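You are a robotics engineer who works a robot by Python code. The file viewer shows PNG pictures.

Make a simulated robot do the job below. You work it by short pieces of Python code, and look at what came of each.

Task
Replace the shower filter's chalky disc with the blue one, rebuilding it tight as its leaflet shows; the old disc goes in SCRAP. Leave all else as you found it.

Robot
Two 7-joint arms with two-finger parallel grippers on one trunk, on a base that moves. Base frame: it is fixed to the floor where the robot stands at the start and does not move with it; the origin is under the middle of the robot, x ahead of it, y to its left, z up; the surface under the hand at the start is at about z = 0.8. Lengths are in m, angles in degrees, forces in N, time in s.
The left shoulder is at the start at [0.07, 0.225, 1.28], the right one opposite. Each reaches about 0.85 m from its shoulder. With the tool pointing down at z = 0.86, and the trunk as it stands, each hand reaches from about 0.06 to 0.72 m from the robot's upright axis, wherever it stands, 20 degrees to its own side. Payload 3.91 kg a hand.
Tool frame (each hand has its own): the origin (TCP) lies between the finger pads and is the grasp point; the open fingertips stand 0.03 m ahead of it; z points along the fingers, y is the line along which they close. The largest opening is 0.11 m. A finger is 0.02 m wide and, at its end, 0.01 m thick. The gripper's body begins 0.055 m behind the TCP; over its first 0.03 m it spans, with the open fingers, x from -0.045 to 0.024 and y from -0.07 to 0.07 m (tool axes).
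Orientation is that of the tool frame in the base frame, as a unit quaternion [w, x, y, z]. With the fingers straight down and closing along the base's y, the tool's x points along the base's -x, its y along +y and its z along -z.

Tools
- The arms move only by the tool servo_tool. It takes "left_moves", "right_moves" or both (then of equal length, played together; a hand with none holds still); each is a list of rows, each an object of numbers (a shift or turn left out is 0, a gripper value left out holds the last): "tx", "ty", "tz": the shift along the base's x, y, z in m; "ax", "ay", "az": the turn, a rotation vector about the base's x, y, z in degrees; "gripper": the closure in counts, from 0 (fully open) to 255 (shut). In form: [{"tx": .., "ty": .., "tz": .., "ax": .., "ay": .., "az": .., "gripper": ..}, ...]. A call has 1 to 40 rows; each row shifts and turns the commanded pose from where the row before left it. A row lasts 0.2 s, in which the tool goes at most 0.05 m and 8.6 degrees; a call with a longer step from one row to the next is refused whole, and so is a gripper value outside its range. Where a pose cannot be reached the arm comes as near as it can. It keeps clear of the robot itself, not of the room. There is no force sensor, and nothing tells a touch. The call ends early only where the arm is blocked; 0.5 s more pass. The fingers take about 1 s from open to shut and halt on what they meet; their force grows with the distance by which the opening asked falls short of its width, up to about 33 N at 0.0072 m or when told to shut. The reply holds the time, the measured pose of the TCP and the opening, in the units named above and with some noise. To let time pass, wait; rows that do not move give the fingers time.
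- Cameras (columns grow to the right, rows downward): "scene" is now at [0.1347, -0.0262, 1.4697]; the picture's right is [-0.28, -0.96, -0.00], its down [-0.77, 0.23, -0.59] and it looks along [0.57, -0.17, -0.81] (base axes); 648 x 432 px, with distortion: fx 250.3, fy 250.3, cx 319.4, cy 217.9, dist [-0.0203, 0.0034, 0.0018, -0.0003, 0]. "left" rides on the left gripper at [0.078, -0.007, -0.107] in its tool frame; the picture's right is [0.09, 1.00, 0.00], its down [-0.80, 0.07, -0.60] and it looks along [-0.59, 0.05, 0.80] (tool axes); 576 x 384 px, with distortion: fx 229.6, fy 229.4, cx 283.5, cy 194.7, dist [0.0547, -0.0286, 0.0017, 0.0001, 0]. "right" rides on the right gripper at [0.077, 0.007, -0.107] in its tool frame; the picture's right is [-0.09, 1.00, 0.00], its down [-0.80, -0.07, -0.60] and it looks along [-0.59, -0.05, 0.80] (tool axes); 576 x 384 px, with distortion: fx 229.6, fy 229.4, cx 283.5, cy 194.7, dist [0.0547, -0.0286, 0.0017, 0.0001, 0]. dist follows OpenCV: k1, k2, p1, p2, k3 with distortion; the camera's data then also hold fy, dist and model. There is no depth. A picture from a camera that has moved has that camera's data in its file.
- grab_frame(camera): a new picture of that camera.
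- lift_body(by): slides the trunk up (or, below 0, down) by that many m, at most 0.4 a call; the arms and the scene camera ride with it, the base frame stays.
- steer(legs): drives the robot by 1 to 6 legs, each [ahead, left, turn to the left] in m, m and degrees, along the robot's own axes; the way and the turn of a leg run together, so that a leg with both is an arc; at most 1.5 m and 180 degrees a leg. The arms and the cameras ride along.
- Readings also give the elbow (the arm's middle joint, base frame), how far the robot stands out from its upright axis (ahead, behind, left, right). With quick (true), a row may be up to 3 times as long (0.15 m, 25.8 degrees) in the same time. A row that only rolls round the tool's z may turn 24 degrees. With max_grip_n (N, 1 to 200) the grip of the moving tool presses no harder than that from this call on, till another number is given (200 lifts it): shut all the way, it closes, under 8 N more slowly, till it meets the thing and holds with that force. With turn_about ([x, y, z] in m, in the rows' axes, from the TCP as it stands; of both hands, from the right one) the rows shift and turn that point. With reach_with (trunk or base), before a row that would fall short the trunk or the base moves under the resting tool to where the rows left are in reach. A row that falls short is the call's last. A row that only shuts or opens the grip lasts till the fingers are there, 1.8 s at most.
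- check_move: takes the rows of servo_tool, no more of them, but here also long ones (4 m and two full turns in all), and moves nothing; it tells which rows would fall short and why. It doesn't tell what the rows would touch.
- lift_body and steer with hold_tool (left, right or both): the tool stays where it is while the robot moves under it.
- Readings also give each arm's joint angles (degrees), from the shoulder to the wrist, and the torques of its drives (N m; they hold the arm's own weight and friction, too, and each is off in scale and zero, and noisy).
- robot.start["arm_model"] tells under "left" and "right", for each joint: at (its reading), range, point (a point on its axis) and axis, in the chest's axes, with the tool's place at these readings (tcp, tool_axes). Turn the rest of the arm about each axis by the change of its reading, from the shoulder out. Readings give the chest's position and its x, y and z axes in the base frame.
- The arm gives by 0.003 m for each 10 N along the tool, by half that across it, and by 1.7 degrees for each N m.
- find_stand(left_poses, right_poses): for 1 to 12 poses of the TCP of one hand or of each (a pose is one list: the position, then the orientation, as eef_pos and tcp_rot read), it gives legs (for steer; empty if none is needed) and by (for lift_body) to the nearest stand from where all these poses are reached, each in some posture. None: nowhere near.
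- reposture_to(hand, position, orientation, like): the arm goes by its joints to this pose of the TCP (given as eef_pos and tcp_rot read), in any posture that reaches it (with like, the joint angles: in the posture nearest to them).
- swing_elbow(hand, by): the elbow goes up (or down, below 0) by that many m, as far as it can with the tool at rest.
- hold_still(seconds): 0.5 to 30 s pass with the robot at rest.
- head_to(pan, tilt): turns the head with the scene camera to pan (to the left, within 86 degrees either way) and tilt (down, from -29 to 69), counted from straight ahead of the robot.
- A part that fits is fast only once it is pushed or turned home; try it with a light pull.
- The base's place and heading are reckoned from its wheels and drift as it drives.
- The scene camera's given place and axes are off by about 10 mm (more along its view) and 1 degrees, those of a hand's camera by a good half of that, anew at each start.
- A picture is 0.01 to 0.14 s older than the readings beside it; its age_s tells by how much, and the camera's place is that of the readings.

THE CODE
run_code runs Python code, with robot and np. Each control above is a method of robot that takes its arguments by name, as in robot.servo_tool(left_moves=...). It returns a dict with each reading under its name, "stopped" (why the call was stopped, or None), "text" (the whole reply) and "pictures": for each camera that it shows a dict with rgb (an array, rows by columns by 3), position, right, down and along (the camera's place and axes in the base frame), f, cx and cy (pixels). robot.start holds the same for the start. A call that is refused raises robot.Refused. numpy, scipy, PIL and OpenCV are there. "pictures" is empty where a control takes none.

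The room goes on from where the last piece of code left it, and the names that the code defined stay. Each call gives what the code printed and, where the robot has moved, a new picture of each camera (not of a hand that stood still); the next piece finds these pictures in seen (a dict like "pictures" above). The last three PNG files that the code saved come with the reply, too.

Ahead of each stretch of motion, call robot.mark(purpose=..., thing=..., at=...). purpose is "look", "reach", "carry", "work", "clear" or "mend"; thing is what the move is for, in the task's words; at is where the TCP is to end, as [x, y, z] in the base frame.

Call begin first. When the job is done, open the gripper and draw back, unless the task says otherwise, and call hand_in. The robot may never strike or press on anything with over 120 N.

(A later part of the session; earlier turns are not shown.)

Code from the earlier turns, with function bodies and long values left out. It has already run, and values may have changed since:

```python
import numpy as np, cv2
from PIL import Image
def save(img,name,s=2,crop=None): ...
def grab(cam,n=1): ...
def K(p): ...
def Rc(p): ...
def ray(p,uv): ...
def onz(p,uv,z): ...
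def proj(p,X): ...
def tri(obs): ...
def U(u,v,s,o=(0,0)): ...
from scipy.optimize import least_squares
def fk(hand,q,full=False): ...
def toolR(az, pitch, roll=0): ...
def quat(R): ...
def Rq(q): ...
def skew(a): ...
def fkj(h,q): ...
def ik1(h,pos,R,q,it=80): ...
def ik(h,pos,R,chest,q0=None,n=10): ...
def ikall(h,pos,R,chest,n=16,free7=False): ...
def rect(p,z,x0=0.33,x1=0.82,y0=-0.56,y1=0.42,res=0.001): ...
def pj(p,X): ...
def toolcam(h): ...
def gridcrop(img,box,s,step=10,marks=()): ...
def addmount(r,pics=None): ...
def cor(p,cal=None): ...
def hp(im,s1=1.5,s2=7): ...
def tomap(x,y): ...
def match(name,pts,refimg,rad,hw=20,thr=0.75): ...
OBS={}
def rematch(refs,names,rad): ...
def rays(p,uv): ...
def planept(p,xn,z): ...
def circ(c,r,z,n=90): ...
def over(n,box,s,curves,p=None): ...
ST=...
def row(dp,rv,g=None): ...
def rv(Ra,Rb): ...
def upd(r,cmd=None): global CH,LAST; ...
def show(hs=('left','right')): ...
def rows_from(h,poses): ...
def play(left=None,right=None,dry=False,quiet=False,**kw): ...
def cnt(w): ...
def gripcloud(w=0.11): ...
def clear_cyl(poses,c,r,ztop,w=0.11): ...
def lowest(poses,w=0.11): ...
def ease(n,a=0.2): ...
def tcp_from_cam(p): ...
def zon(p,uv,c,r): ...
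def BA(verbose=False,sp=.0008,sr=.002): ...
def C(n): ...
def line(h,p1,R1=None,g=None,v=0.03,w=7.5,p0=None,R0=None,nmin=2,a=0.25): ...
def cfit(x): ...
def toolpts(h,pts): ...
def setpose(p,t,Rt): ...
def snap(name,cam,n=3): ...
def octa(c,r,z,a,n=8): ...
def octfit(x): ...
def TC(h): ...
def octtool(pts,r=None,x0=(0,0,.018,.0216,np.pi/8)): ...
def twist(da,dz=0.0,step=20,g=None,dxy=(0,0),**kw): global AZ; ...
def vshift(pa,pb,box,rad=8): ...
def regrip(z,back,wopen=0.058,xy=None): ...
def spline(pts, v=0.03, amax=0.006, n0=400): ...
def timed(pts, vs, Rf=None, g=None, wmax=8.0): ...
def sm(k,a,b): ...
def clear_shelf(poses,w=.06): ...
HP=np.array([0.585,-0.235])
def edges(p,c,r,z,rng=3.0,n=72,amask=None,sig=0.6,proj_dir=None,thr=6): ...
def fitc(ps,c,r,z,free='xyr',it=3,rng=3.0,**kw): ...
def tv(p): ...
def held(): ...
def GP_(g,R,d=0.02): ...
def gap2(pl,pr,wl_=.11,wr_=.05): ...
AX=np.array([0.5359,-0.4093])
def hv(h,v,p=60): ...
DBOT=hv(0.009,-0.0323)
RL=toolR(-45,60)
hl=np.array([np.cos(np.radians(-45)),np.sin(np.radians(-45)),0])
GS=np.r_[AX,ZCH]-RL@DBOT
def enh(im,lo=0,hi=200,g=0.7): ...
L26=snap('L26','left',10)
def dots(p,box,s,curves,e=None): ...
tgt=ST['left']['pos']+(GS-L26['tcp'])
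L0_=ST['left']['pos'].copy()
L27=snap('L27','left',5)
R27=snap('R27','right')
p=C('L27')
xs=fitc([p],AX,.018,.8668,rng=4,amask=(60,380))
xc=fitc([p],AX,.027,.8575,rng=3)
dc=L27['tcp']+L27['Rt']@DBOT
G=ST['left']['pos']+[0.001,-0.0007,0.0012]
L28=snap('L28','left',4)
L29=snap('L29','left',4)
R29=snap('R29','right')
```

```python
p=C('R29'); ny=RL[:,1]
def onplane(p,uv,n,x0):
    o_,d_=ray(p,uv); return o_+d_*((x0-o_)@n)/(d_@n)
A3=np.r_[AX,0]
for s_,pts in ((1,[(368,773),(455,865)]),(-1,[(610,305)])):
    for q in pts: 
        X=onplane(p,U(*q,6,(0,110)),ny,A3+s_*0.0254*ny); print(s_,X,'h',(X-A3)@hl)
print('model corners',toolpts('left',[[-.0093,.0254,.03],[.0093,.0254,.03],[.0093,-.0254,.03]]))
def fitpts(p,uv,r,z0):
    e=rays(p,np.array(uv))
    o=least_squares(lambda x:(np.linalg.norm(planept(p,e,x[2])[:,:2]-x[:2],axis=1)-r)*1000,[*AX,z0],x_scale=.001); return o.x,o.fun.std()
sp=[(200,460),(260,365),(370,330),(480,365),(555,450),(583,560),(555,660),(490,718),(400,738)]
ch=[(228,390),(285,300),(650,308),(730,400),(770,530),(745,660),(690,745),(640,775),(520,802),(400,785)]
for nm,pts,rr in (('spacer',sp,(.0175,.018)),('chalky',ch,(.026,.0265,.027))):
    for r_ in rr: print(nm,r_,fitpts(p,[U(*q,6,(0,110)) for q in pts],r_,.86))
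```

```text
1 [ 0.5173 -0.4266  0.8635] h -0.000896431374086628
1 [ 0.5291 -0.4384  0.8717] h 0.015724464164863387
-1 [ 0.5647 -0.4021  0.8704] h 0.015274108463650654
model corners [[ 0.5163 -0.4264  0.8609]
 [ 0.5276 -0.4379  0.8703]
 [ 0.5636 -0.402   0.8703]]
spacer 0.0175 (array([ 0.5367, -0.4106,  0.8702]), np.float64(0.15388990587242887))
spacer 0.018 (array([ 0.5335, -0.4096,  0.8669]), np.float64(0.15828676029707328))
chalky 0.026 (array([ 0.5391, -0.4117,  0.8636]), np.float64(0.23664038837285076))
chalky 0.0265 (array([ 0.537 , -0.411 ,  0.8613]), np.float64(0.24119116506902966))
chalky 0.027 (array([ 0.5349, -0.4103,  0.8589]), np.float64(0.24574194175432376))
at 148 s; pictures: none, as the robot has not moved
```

```python
robot.mark(purpose="mend",thing="grip the white spacer higher",at=(G+[0,0,.0027]).tolist())
G2=G+[0.0003,-0.0003,0.0027]
r=play(left=[(G,RL,cnt(.056)),(G2,RL),(G2,RL),(G2,RL,255)],max_grip_n=15)
G=G2
L28=snap('L28','left',4); SPC=dict(cmd=G.copy(),m=ST['left']['m'].copy())
if 0.03<ST['left']['w']<0.038:
    robot.mark(purpose="carry",thing="white spacer",at=(np.array([0.455,-0.315,0.798])-RL@DBOT).tolist())
    r=play(left=[(G+[0,0,.001*k],RL) for k in (2,6,10)])
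L29=snap('L29','left',4); R29=snap('R29','right')
Image.fromarray(np.hstack([gridcrop(enh(q['rgb'],0,200,.8),(235,115,345,230),7) for q in (L28,L29)])).save('a.png')
save(R29['rgb'],'b.png',6,(0,110,200,290))
```

```text
left t 151.5 pos [ 0.5292 -0.4046  0.8959] err mm [-0.  -1.3 -0.2] rot err [ 0.1  -0.16 -0.12] w 0.0335 
    q [  74.    6. -100.   80.  -46.  -26.  -72.] tau [16.96 -3.38  8.02  3.16  1.27  0.    0.02]
left t 152.5 pos [ 0.5293 -0.4043  0.9038] err mm [ 0.1 -1.  -2.3] rot err [ 0.21  0.03 -0.24] w 0.0335 
    q [ 75.   6. -99.  80. -48. -26. -71.] tau [18.22 -3.67  9.11  2.74  1.75  0.07  0.01]
at 153 s; pictures: scene, left, a.png, b.png
```

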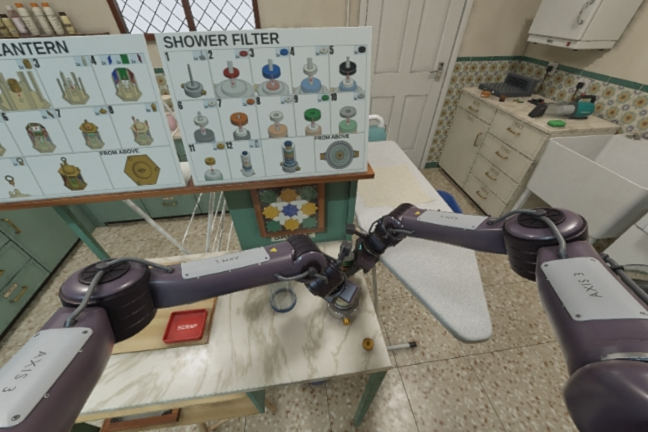

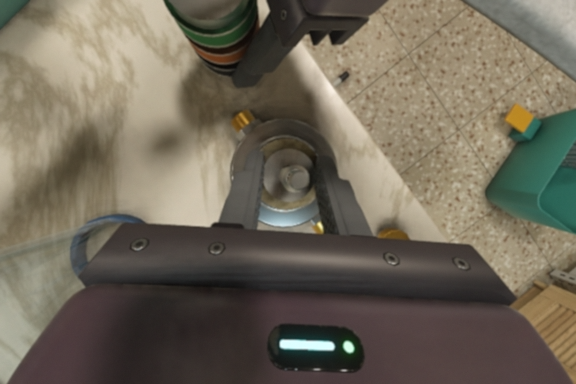

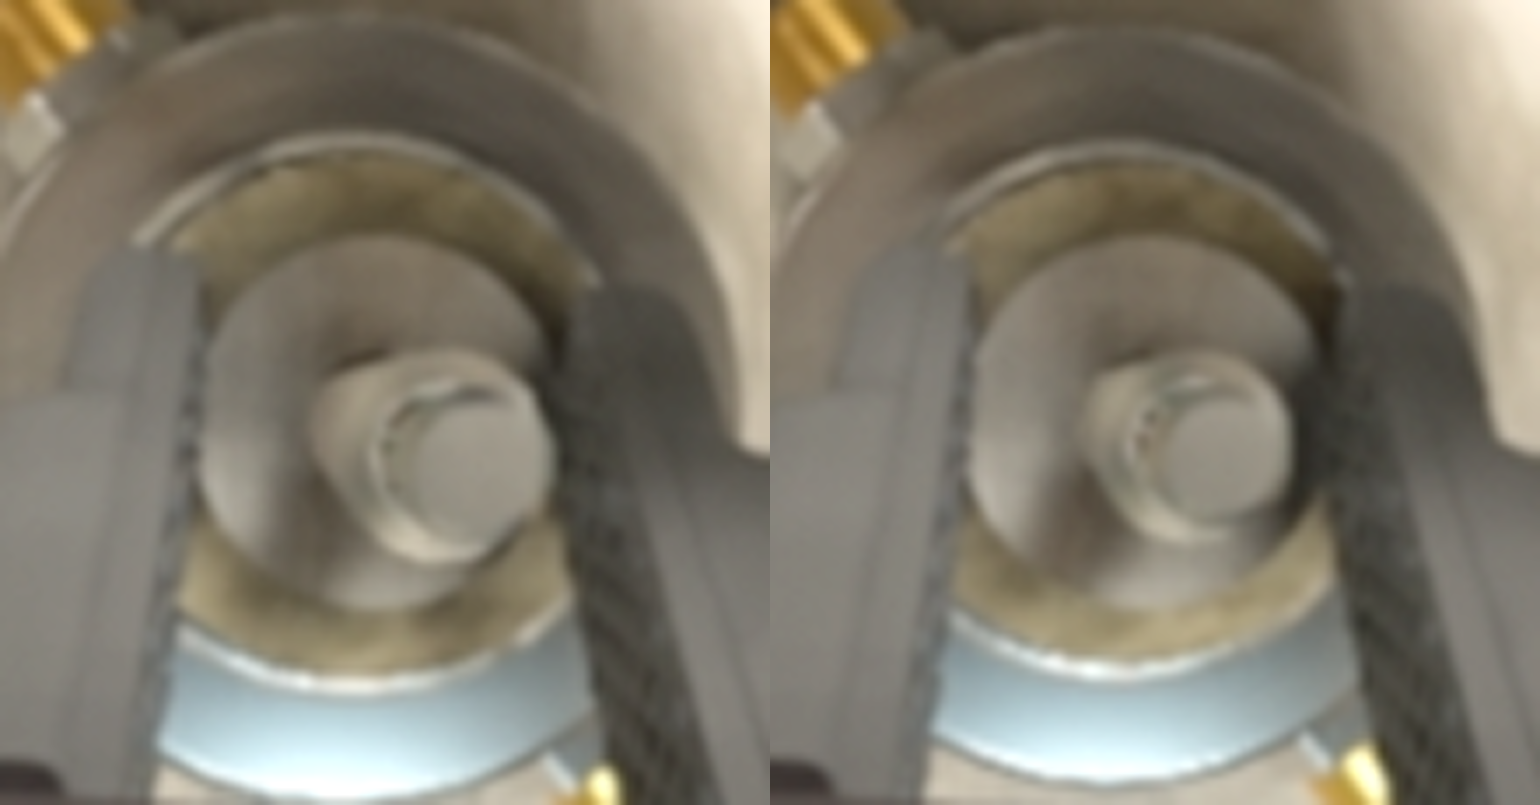

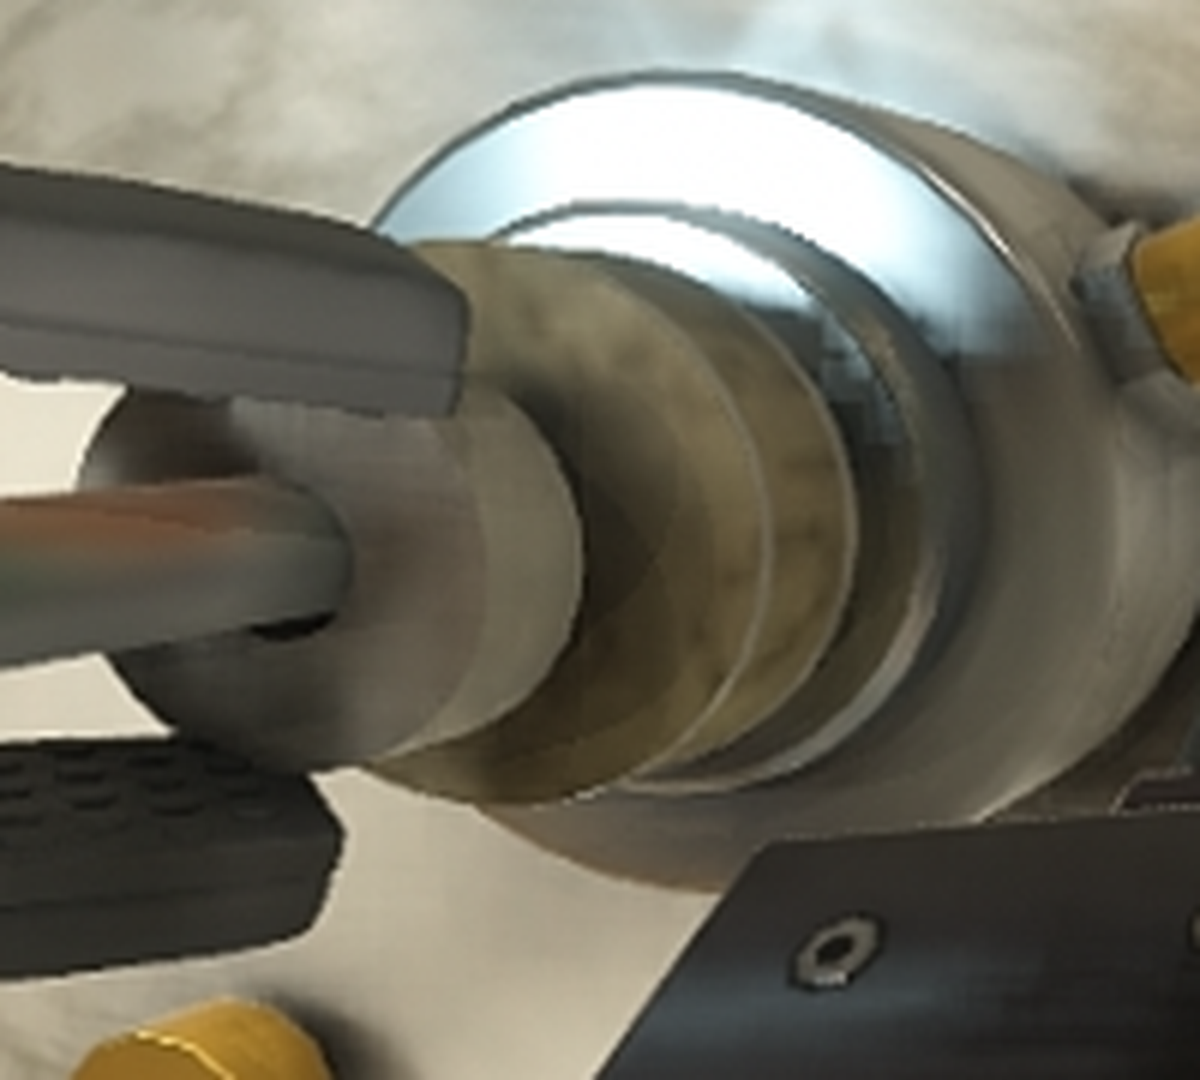

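```python
G=ST['left']['pos']+[0.0007,0.0008,0.002]
r=play(left=[(G,RL)]+timed([G,G+[0,0,.02],G+[0,0,.07],G+[0,0,.092]],[.005,.012,.012,.006],lambda k:RL))
L30=snap('L30','left',5); SPUP=dict(cmd=ST['left']['pos'].copy(),m=ST['left']['m'].copy())
Image.fromarray(np.hstack([gridcrop(enh(q['rgb'],0,200,.8),(245,135,335,220),9) for q in (L29,L30)])).save('a.png')
```

```text
left t 155.2 pos [ 0.528 -0.405  0.998] err mm [-1.9 -2.5 -2.1] rot err [ 0.07 -0.03 -0.26] w 0.0335 
    q [ 83.   8. -91.  87. -61. -23. -63.] tau [17.79 -0.59  8.73  1.5   0.96 -0.26  0.  ]
at 155 s; pictures: scene, left, a.png
```

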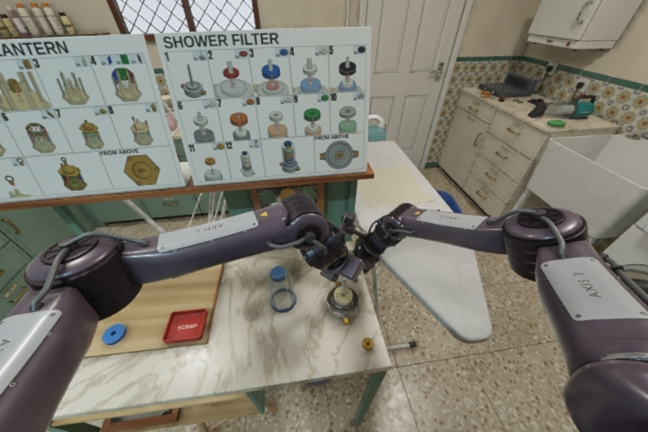

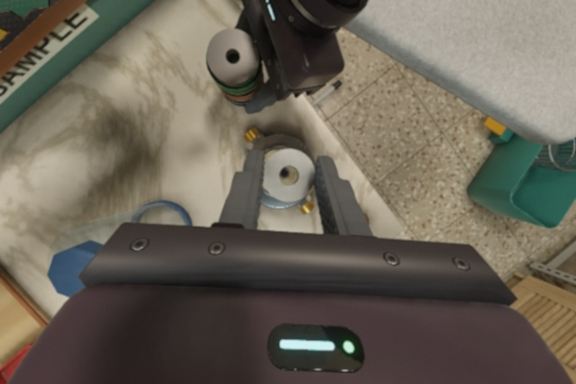

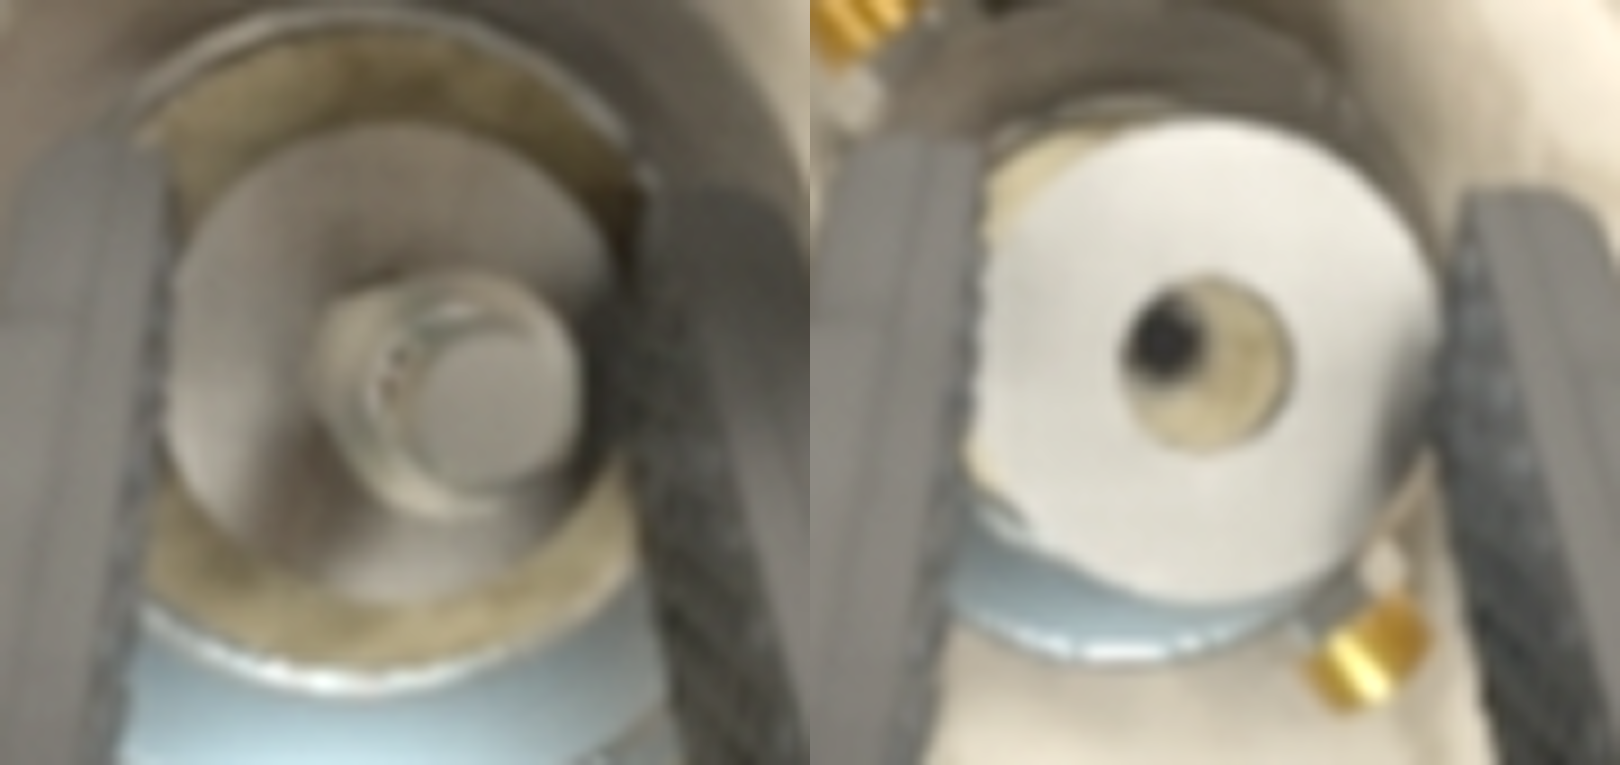

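```python
SP=np.array([0.455,-0.315]); G=ST['left']['pos'].copy()
E_=np.r_[SP-0.009*hl[:2],0.836]
pl=timed([G,G+[-.022,.026,.0],[E_[0]+.012,E_[1]-.014,0.93],[*E_[:2],0.86],E_],[.008,.02,.026,.016,.004],lambda k:RL)
print(clear_cyl(pl,AX,.006,.951,.035).round(3),clear_cyl(pl,HP,.04,.95,.035).min())
r=play(left=pl)
L31=snap('L31','left',4); save(L31['rgb'],'a.png',2.5)
rematch(['R0','L1'],['L31'],6); print({k:len(v[0]) for k,v in OBS.items() if 'L31' in k})
```

```text
[0.023 0.028 0.035 0.043 0.054 0.068 0.08  0.09  0.097 0.096 0.088 0.083 0.08  0.079] 0.051340023765802614
left t 158.4 pos [ 0.4489 -0.3078  0.8342] err mm [ 0.3  0.8 -1.8] rot err [ 0.02 -0.16 -0.29] w 0.0335 
    q [  68.   25. -108.  101.  -34.  -36.  -78.] tau [14.81 -0.08  7.04  3.32  1.26 -0.18 -0.07]
{('R0', 'L31'): 9, ('L1', 'L31'): 2}
at 158 s; pictures: scene, left, a.png
```

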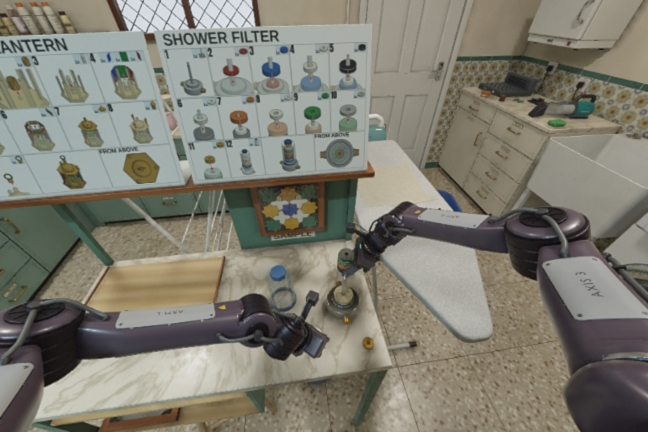

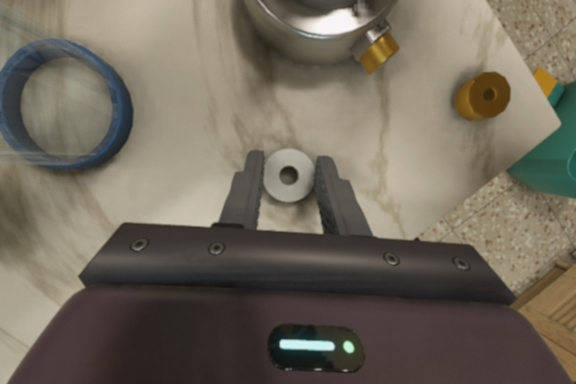

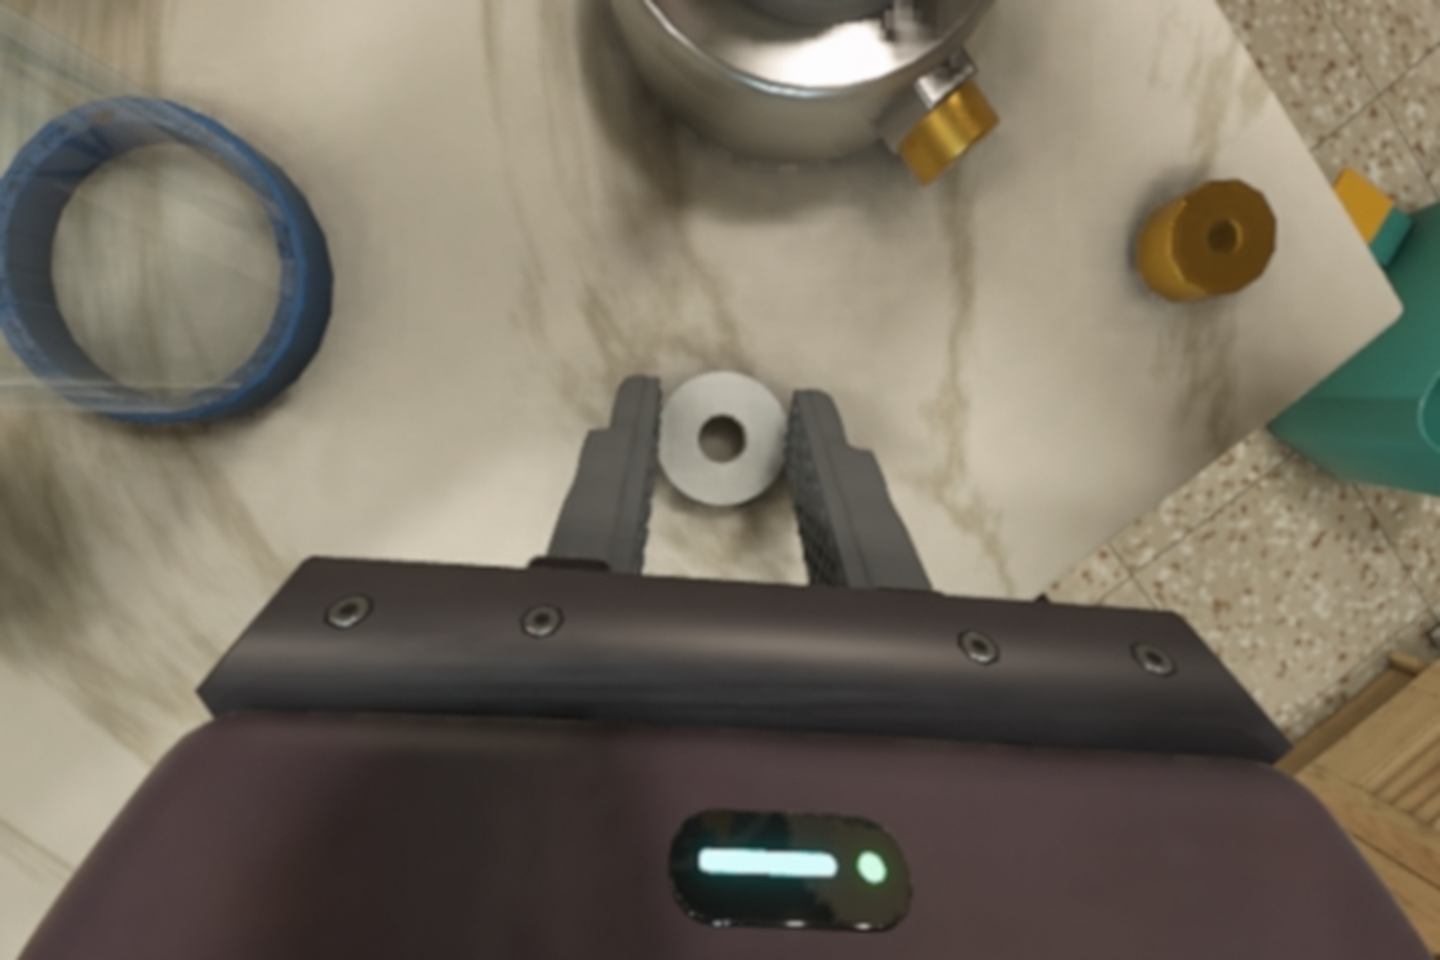

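```python
G=ST['left']['pos']-[0,0,0.0008]
robot.mark(purpose="clear",thing="white spacer",at=(G+[0,0,.04]).tolist())
r=play(left=[(G,RL),(G,RL,cnt(.056))],quiet=True); SPP=dict(cmd=G.copy(),m=ST['left']['m'].copy()); L32=snap('L32','left',4)
GC=SPC['cmd']+[0.0007,0.0008,-0.0165]
robot.mark(purpose="reach",thing="chalky disc",at=GC.tolist())
pl=timed([G,G+[.002,-.003,.03],GC-0.055*hl+[0,0,.012],GC-0.015*hl+[0,0,.003],GC],[.008,.02,.022,.012,.004],lambda k:RL,g=lambda k:cnt(.056) if k<.9 else cnt(.072))
print(len(pl),clear_cyl(pl,AX,.048,.83,.072).round(3),clear_cyl(pl,AX,.006,.951,.072).min())
r=play(left=pl)
L33=snap('L33','left',5); R33=snap('R33','right')
p=C('L33'); xc=fitc([p],AX,.0262,.860,rng=3,proj_dir=[-1,-1,0.6],thr=1); print(xc)
dc=L33['tcp']+L33['Rt']@hv(.009,-.018); print('aim',dc)
Image.fromarray(over('L33',(225,105,365,240),8,[circ(xc[0],xc[0][2],.860),circ(dc,.0262,.860)])).save('a.png')
save(R33['rgb'],'b.png',6,(0,110,200,290))
```

```text
11 [0.064 0.063 0.06  0.051 0.045 0.038 0.029 0.024 0.021 0.02  0.019] 0.012368957965341069
left t 161.8 pos [ 0.5309 -0.4043  0.8773] err mm [ 1.  -1.8 -2.3] rot err [ 0.04 -0.17 -0.39] w 0.0716 
    q [  72.    6. -100.   78.  -44.  -26.  -75.] tau [16.94 -2.01  7.58  2.53  1.18 -0.38 -0.11]
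(array([ 0.5364, -0.4096,  0.0267,  0.86  ]), 0.22, 53)
aim [ 0.5374 -0.4107  0.859 ]
at 162 s; pictures: scene, left, a.png, b.png
```

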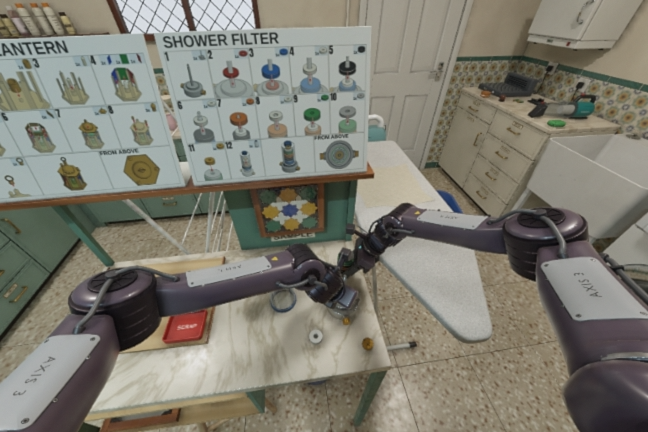

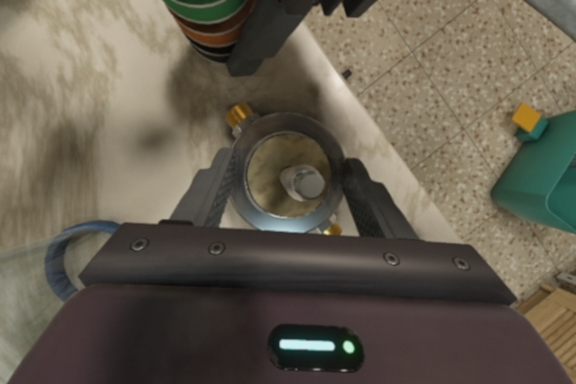

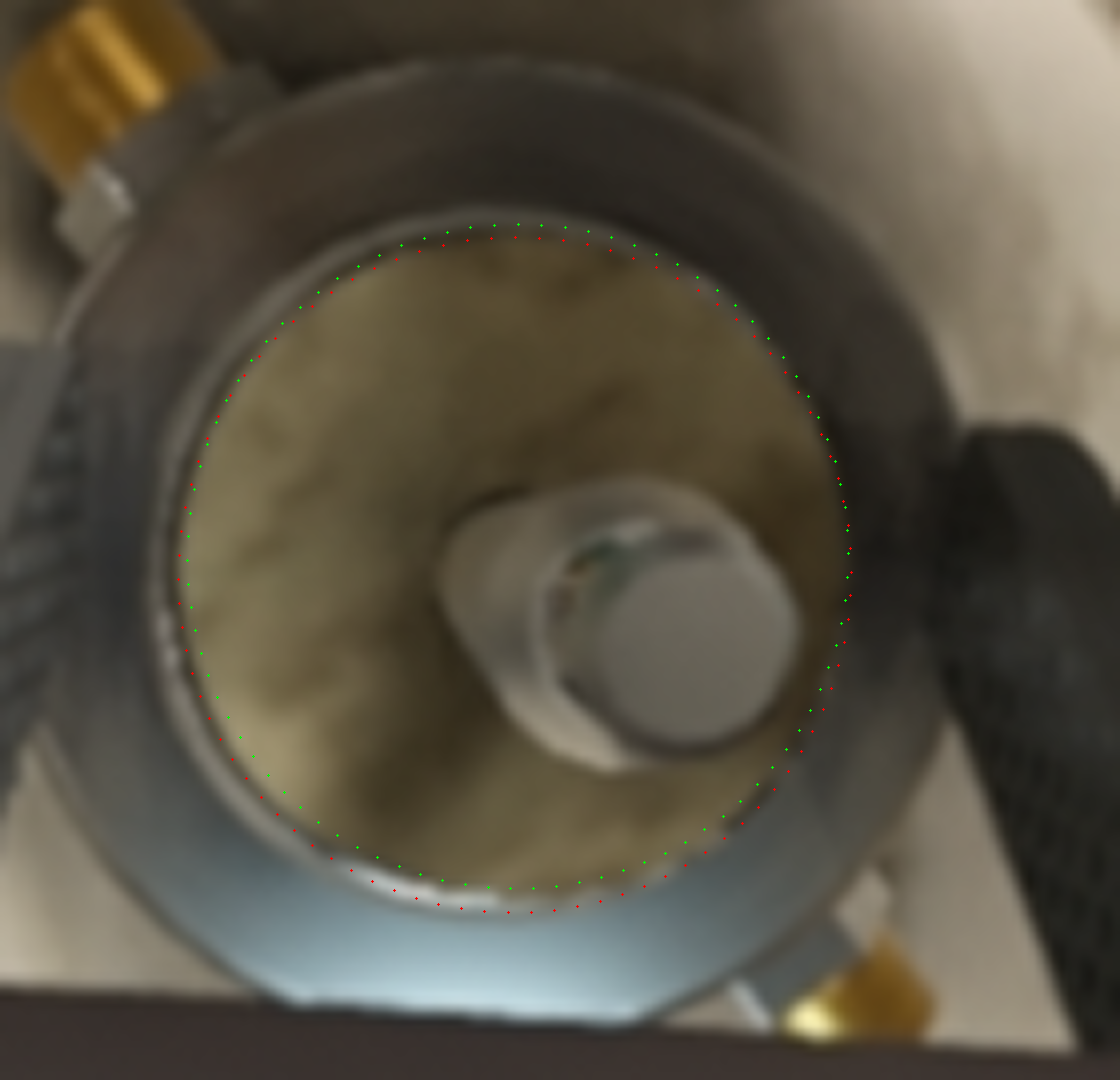

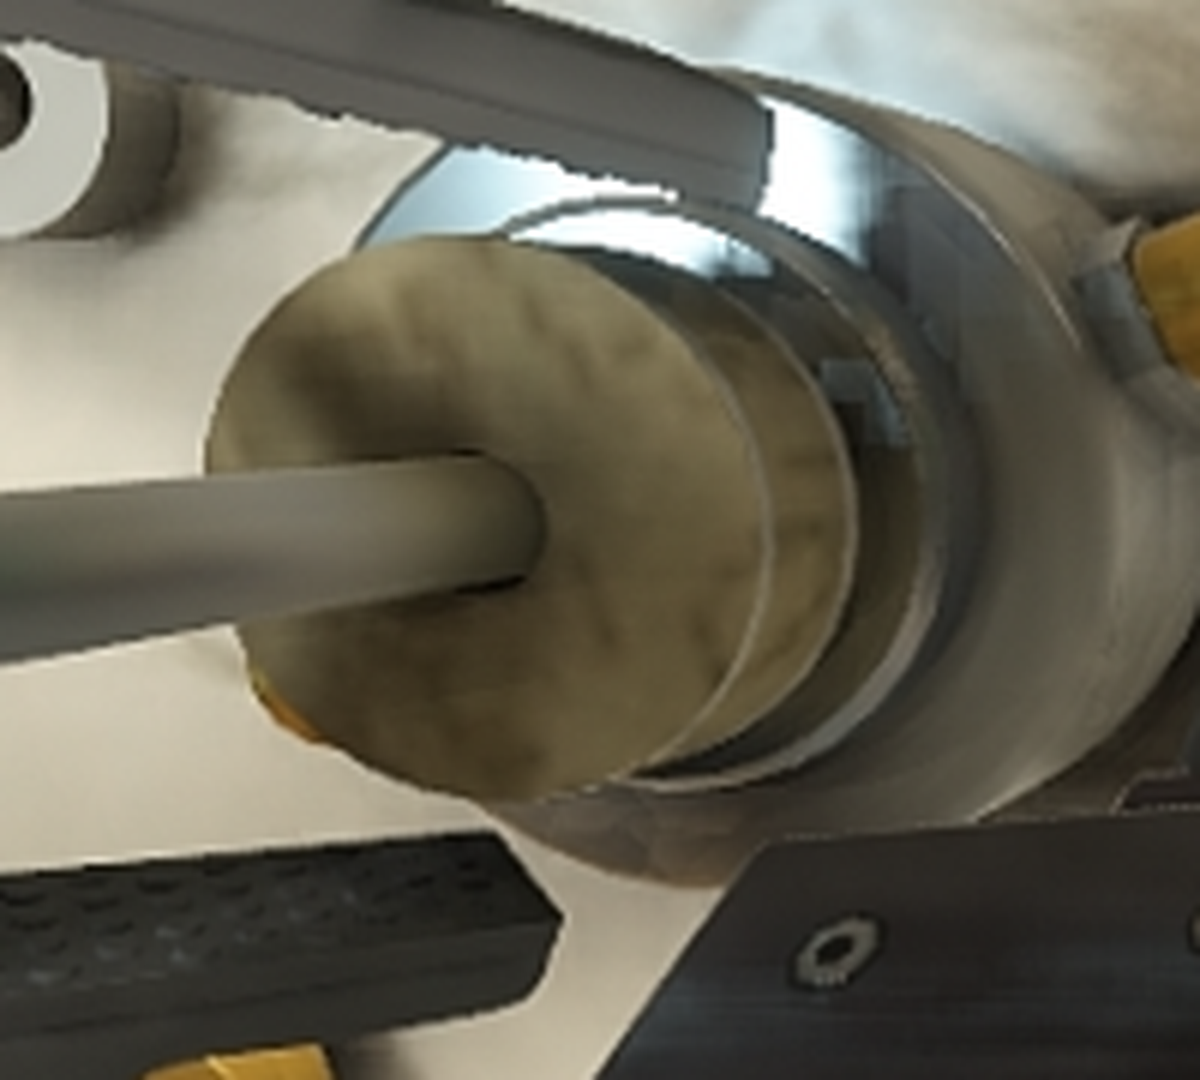

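```python
G=ST['left']['pos']-0.001*hl
r=play(left=[(G,RL),(G,RL,255)],max_grip_n=15); CHK=dict(cmd=G.copy(),m=ST['left']['m'].copy())
L34=snap('L34','left',4)
assert 0.047<ST['left']['w']<0.056
SC=np.array([0.546,0.038])
robot.mark(purpose="carry",thing="chalky disc",at=[SC[0]-.009,SC[1],0.841])
r=play(left=timed([G,G+[0.0003,0,.02],G+[0.0013,0,.085],G+[0.0018,0,.118]],[.004,.013,.014,.007],lambda k:RL))
L35=snap('L35','left',5); R35=snap('R35','right'); CHUP=dict(cmd=ST['left']['pos'].copy(),m=ST['left']['m'].copy())
Image.fromarray(np.hstack([gridcrop(enh(q['rgb'],0,200,.8),(240,125,340,225),8) for q in (L34,L35)])).save('a.png')
save(R35['rgb'],'b.png',6,(0,110,200,290))
```

```text
left t 163.5 pos [ 0.5296 -0.4034  0.8769] err mm [ 0.4 -1.6 -2.7] rot err [-0.27 -0.28 -0.32] w 0.0511 
    q [  72.    6. -100.   78.  -44.  -26.  -75.] tau [18.25 -1.5   8.06  1.88  1.2  -0.15 -0.07]
left t 166.0 pos [ 0.5299 -0.4025  0.9966] err mm [-1.1 -0.7 -1. ] rot err [-0.27 -0.28 -0.32] w 0.0507 
    q [ 82.   8. -90.  87. -61. -24. -64.] tau [17.65 -1.14  8.33  1.16  1.25 -0.46 -0.05]
at 166 s; pictures: scene, left, a.png, b.png
```

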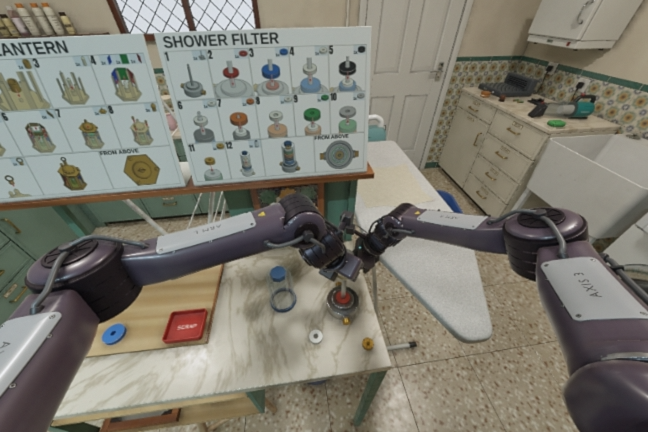

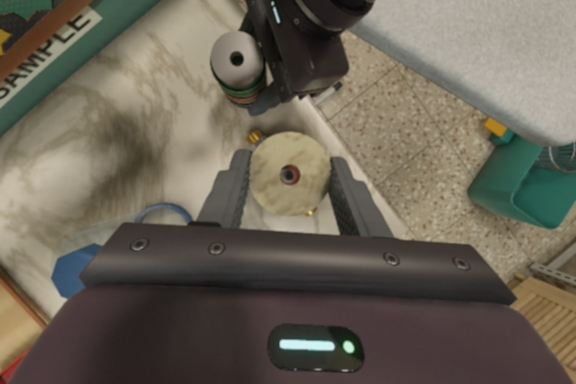

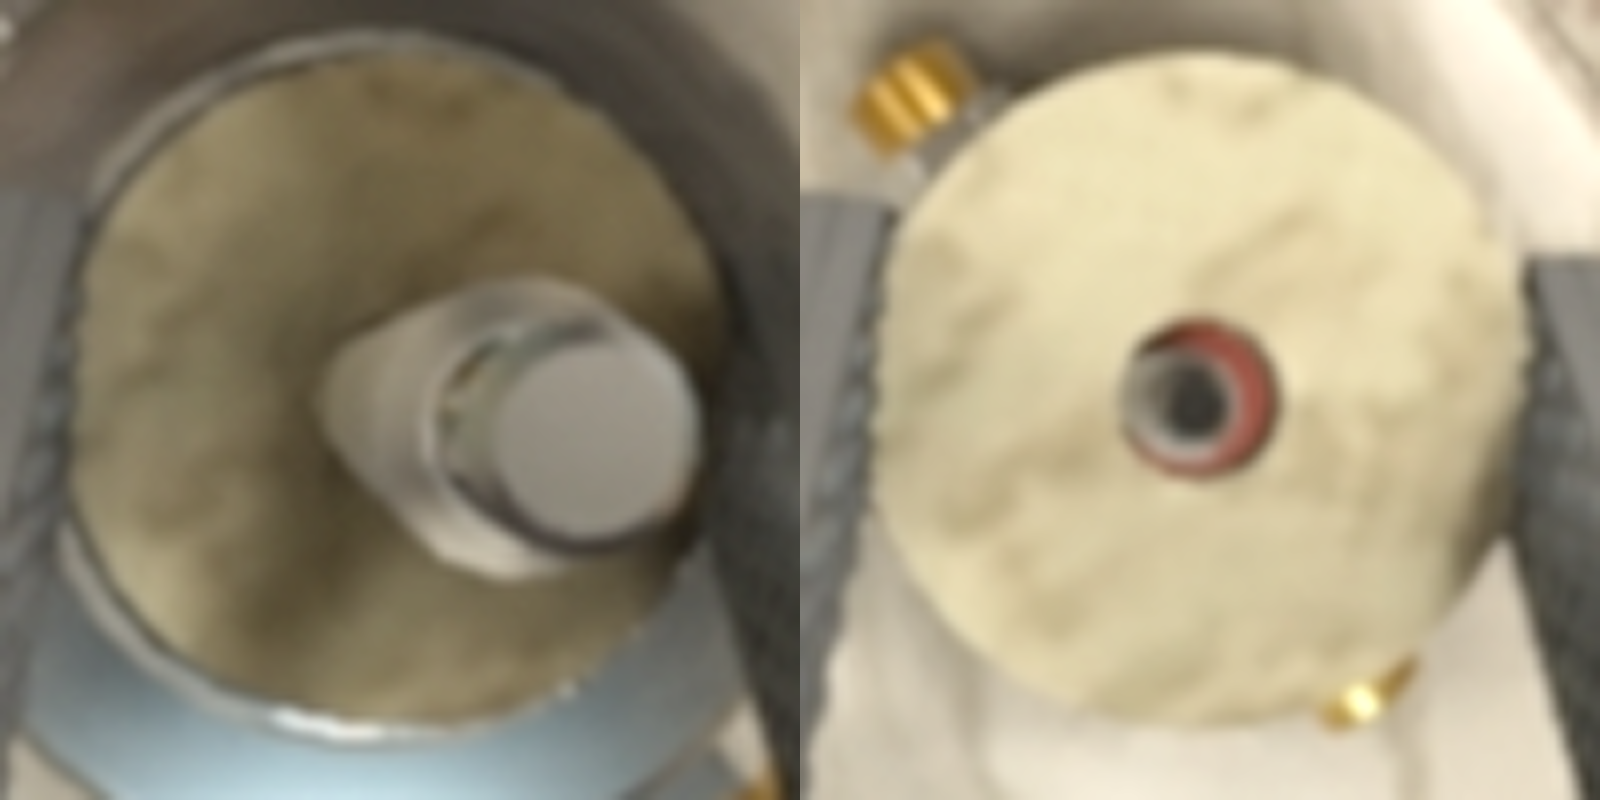

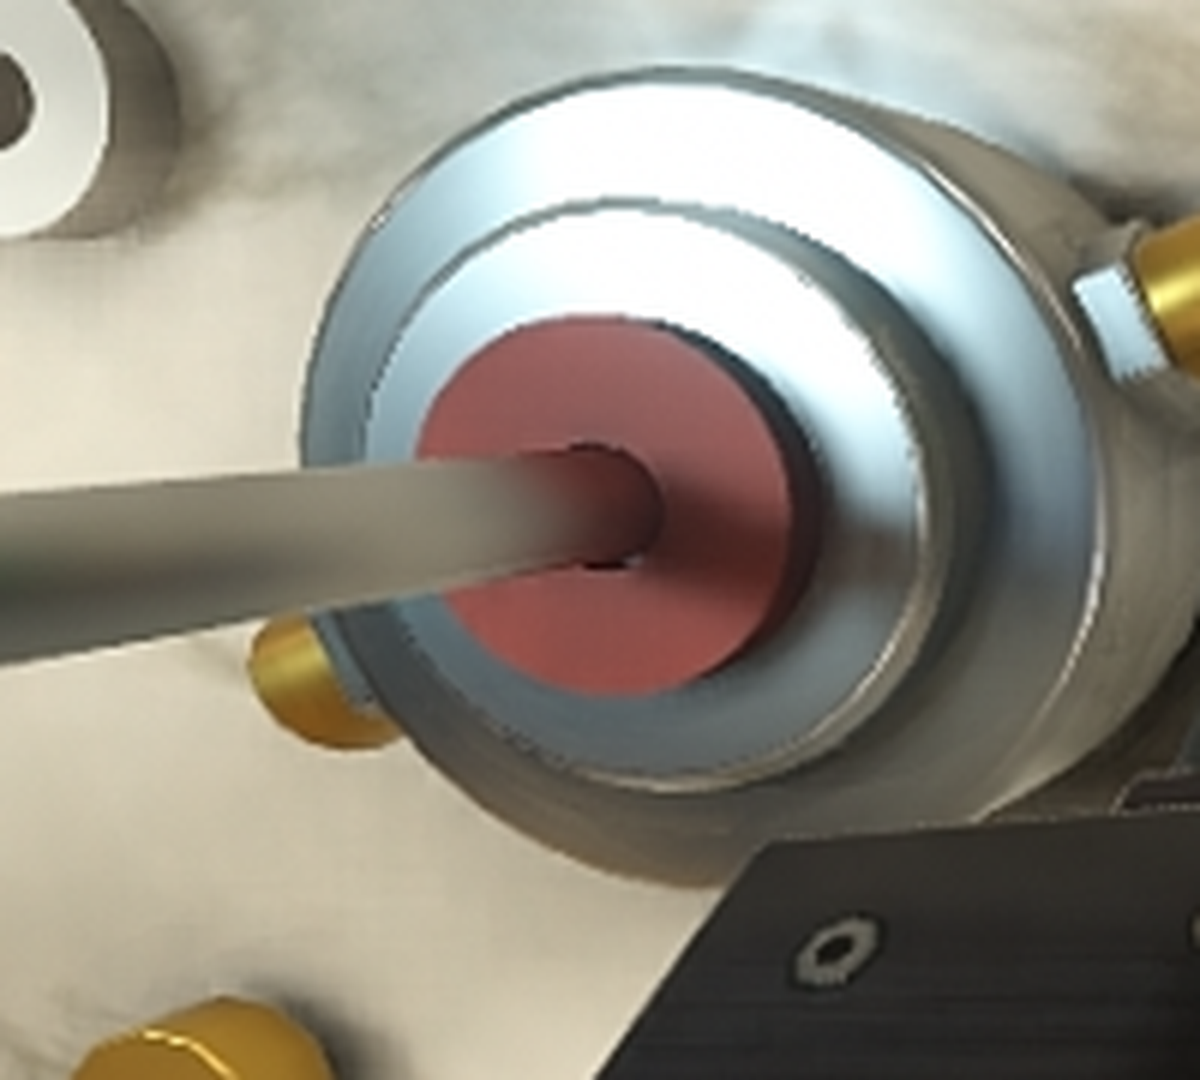

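```python
G=ST['left']['pos'].copy(); RT=toolR(-2,60)
E_=np.array([0.546-0.008,0.039,0.846])
wp=[G,[0.505,-0.355,1.008],[0.475,-0.22,1.0],[0.50,-0.06,0.95],[E_[0]-.003,E_[1]-.012,0.895],[*E_[:2],0.866],E_]
pl=timed(wp,[.01,.03,.04,.04,.022,.012,.004],lambda k:toolR(-45+43*sm(k,.5,4),60))
print(len(pl),clear_cyl(pl,AX,.006,.951,.051).min(),clear_cyl(pl,HP,.04,.95,.051).min(),clear_shelf(pl).min())
play(left=pl,dry=True)
r=play(left=pl)
L36=snap('L36','left',4); save(L36['rgb'],'a.png',2.5)
```

```text
20 0.026846727481387667 0.04306387909917977 0.09745080930510072
20 rows: every row is in reach
left t 171.1 pos [0.5383 0.0382 0.8457] err mm [ 0.3 -0.8 -0.3] rot err [-0.07 -0.02 -0.39] w 0.0507 
    q [ 63.  66. -96. 101. -30. -28. -73.] tau [13.4   4.18  7.78  2.34  1.16 -0.26 -0.03]
at 171 s; pictures: scene, left, a.png
```

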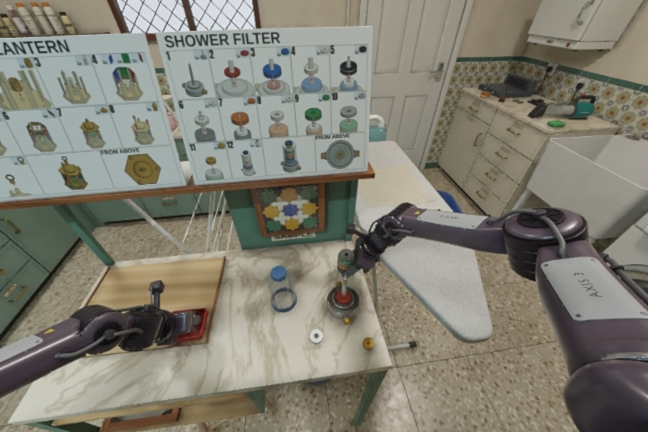

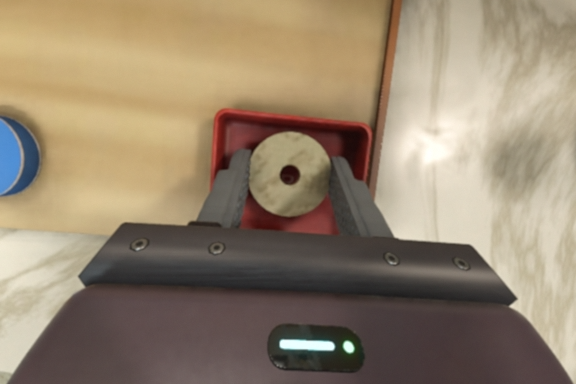

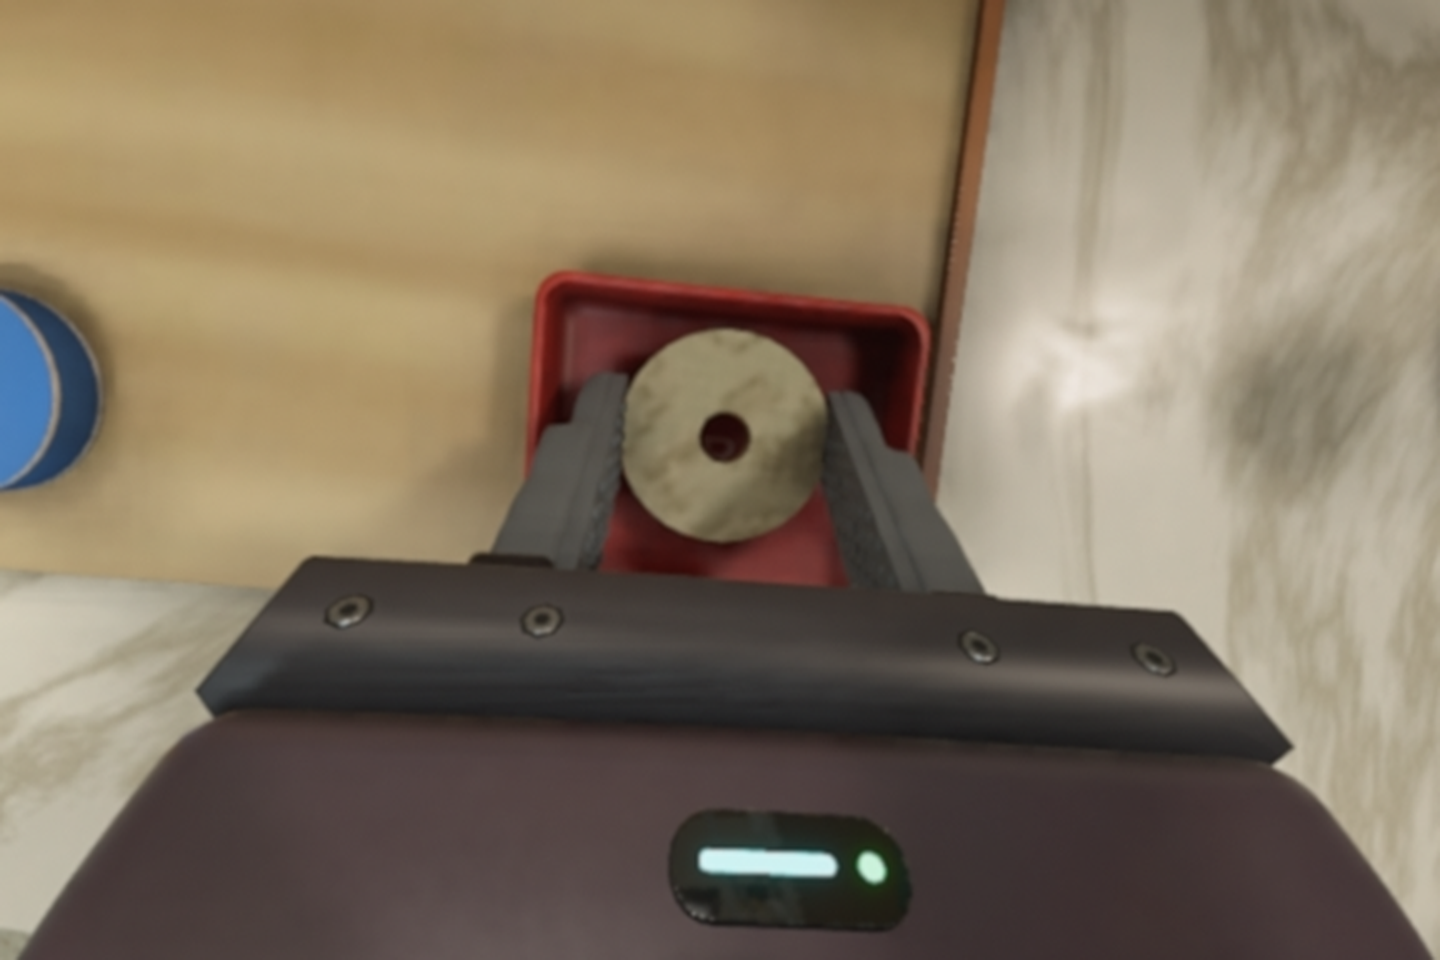

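```python
G=ST['left']['pos']-[0,0,.0025]
robot.mark(purpose="clear",thing="chalky disc in SCRAP",at=(G+[0,0,.05]).tolist())
r=play(left=[(G,RT),(G,RT,cnt(.060))])
L37=snap('L37','left',3)
BL=np.array([0.555,0.231]); hb=np.array([np.cos(np.radians(-2)),np.sin(np.radians(-2)),0])
GBL=np.r_[BL,0.808+0.0335]-0.009*hb
robot.mark(purpose="reach",thing="blue disc",at=GBL.tolist())
wp=[G,G+[0,0.002,.035],G+[0.002,0.06,.062],GBL+[-.002,-.04,.055],GBL+[0,0,.025]]
pl=timed(wp,[.008,.02,.035,.03,.008],lambda k:RT,g=lambda k:cnt(.06) if k<1.2 else cnt(.076))
r=play(left=pl)
L38=snap('L38','left',5); p=C('L38')
xb=fitc([p],BL,.0263,.822,'xyz',rng=5); print(xb,fitc([p],xb[0],.0066,xb[0][3],rng=2))
print(tri([(C('L0'),U(1259,333,3)),(C('L1'),(552.5,114)),(C('S0'),U(497,659,2.5)),(p,pj(p,[[*xb[0][:2],xb[0][3]]])[0])]))
T=TC('left'); 
Image.fromarray(over('L38',(200,90,380,240),6,[circ(xb[0],.0263,xb[0][3])])).save('a.png')
```

```text
left t 172.0 pos [0.5384 0.0373 0.8439] err mm [ 0.4 -1.7  0.4] rot err [ 0.34 -0.16 -0.16] w 0.06 
    q [ 63.  66. -97. 100. -30. -29. -73.] tau [12.75  4.53  7.25  2.48  1.05 -0.22 -0.06]
left t 174.8 pos [0.5444 0.2294 0.8676] err mm [-1.6 -1.9  1.1] rot err [ 0.26 -0.16 -0.3 ] w 0.0758 
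    q [ 64.  78. -95.  84. -29.  -4. -88.] tau [12.04  6.97  8.15  0.59  1.12 -0.24  0.02]
(array([0.5533, 0.2322, 0.0263, 0.8236]), 0.07, 72) (array([0.5532, 0.2319, 0.0064, 0.8236]), 0.06, 72)
(array([0.5547, 0.2311, 0.8206]), [array([-0. ,  0.2]), array([ 0.4, -1. ]), array([-0.4,  0. ]), array([ 1.3, -1.9])])
at 175 s; pictures: scene, left, a.png
```

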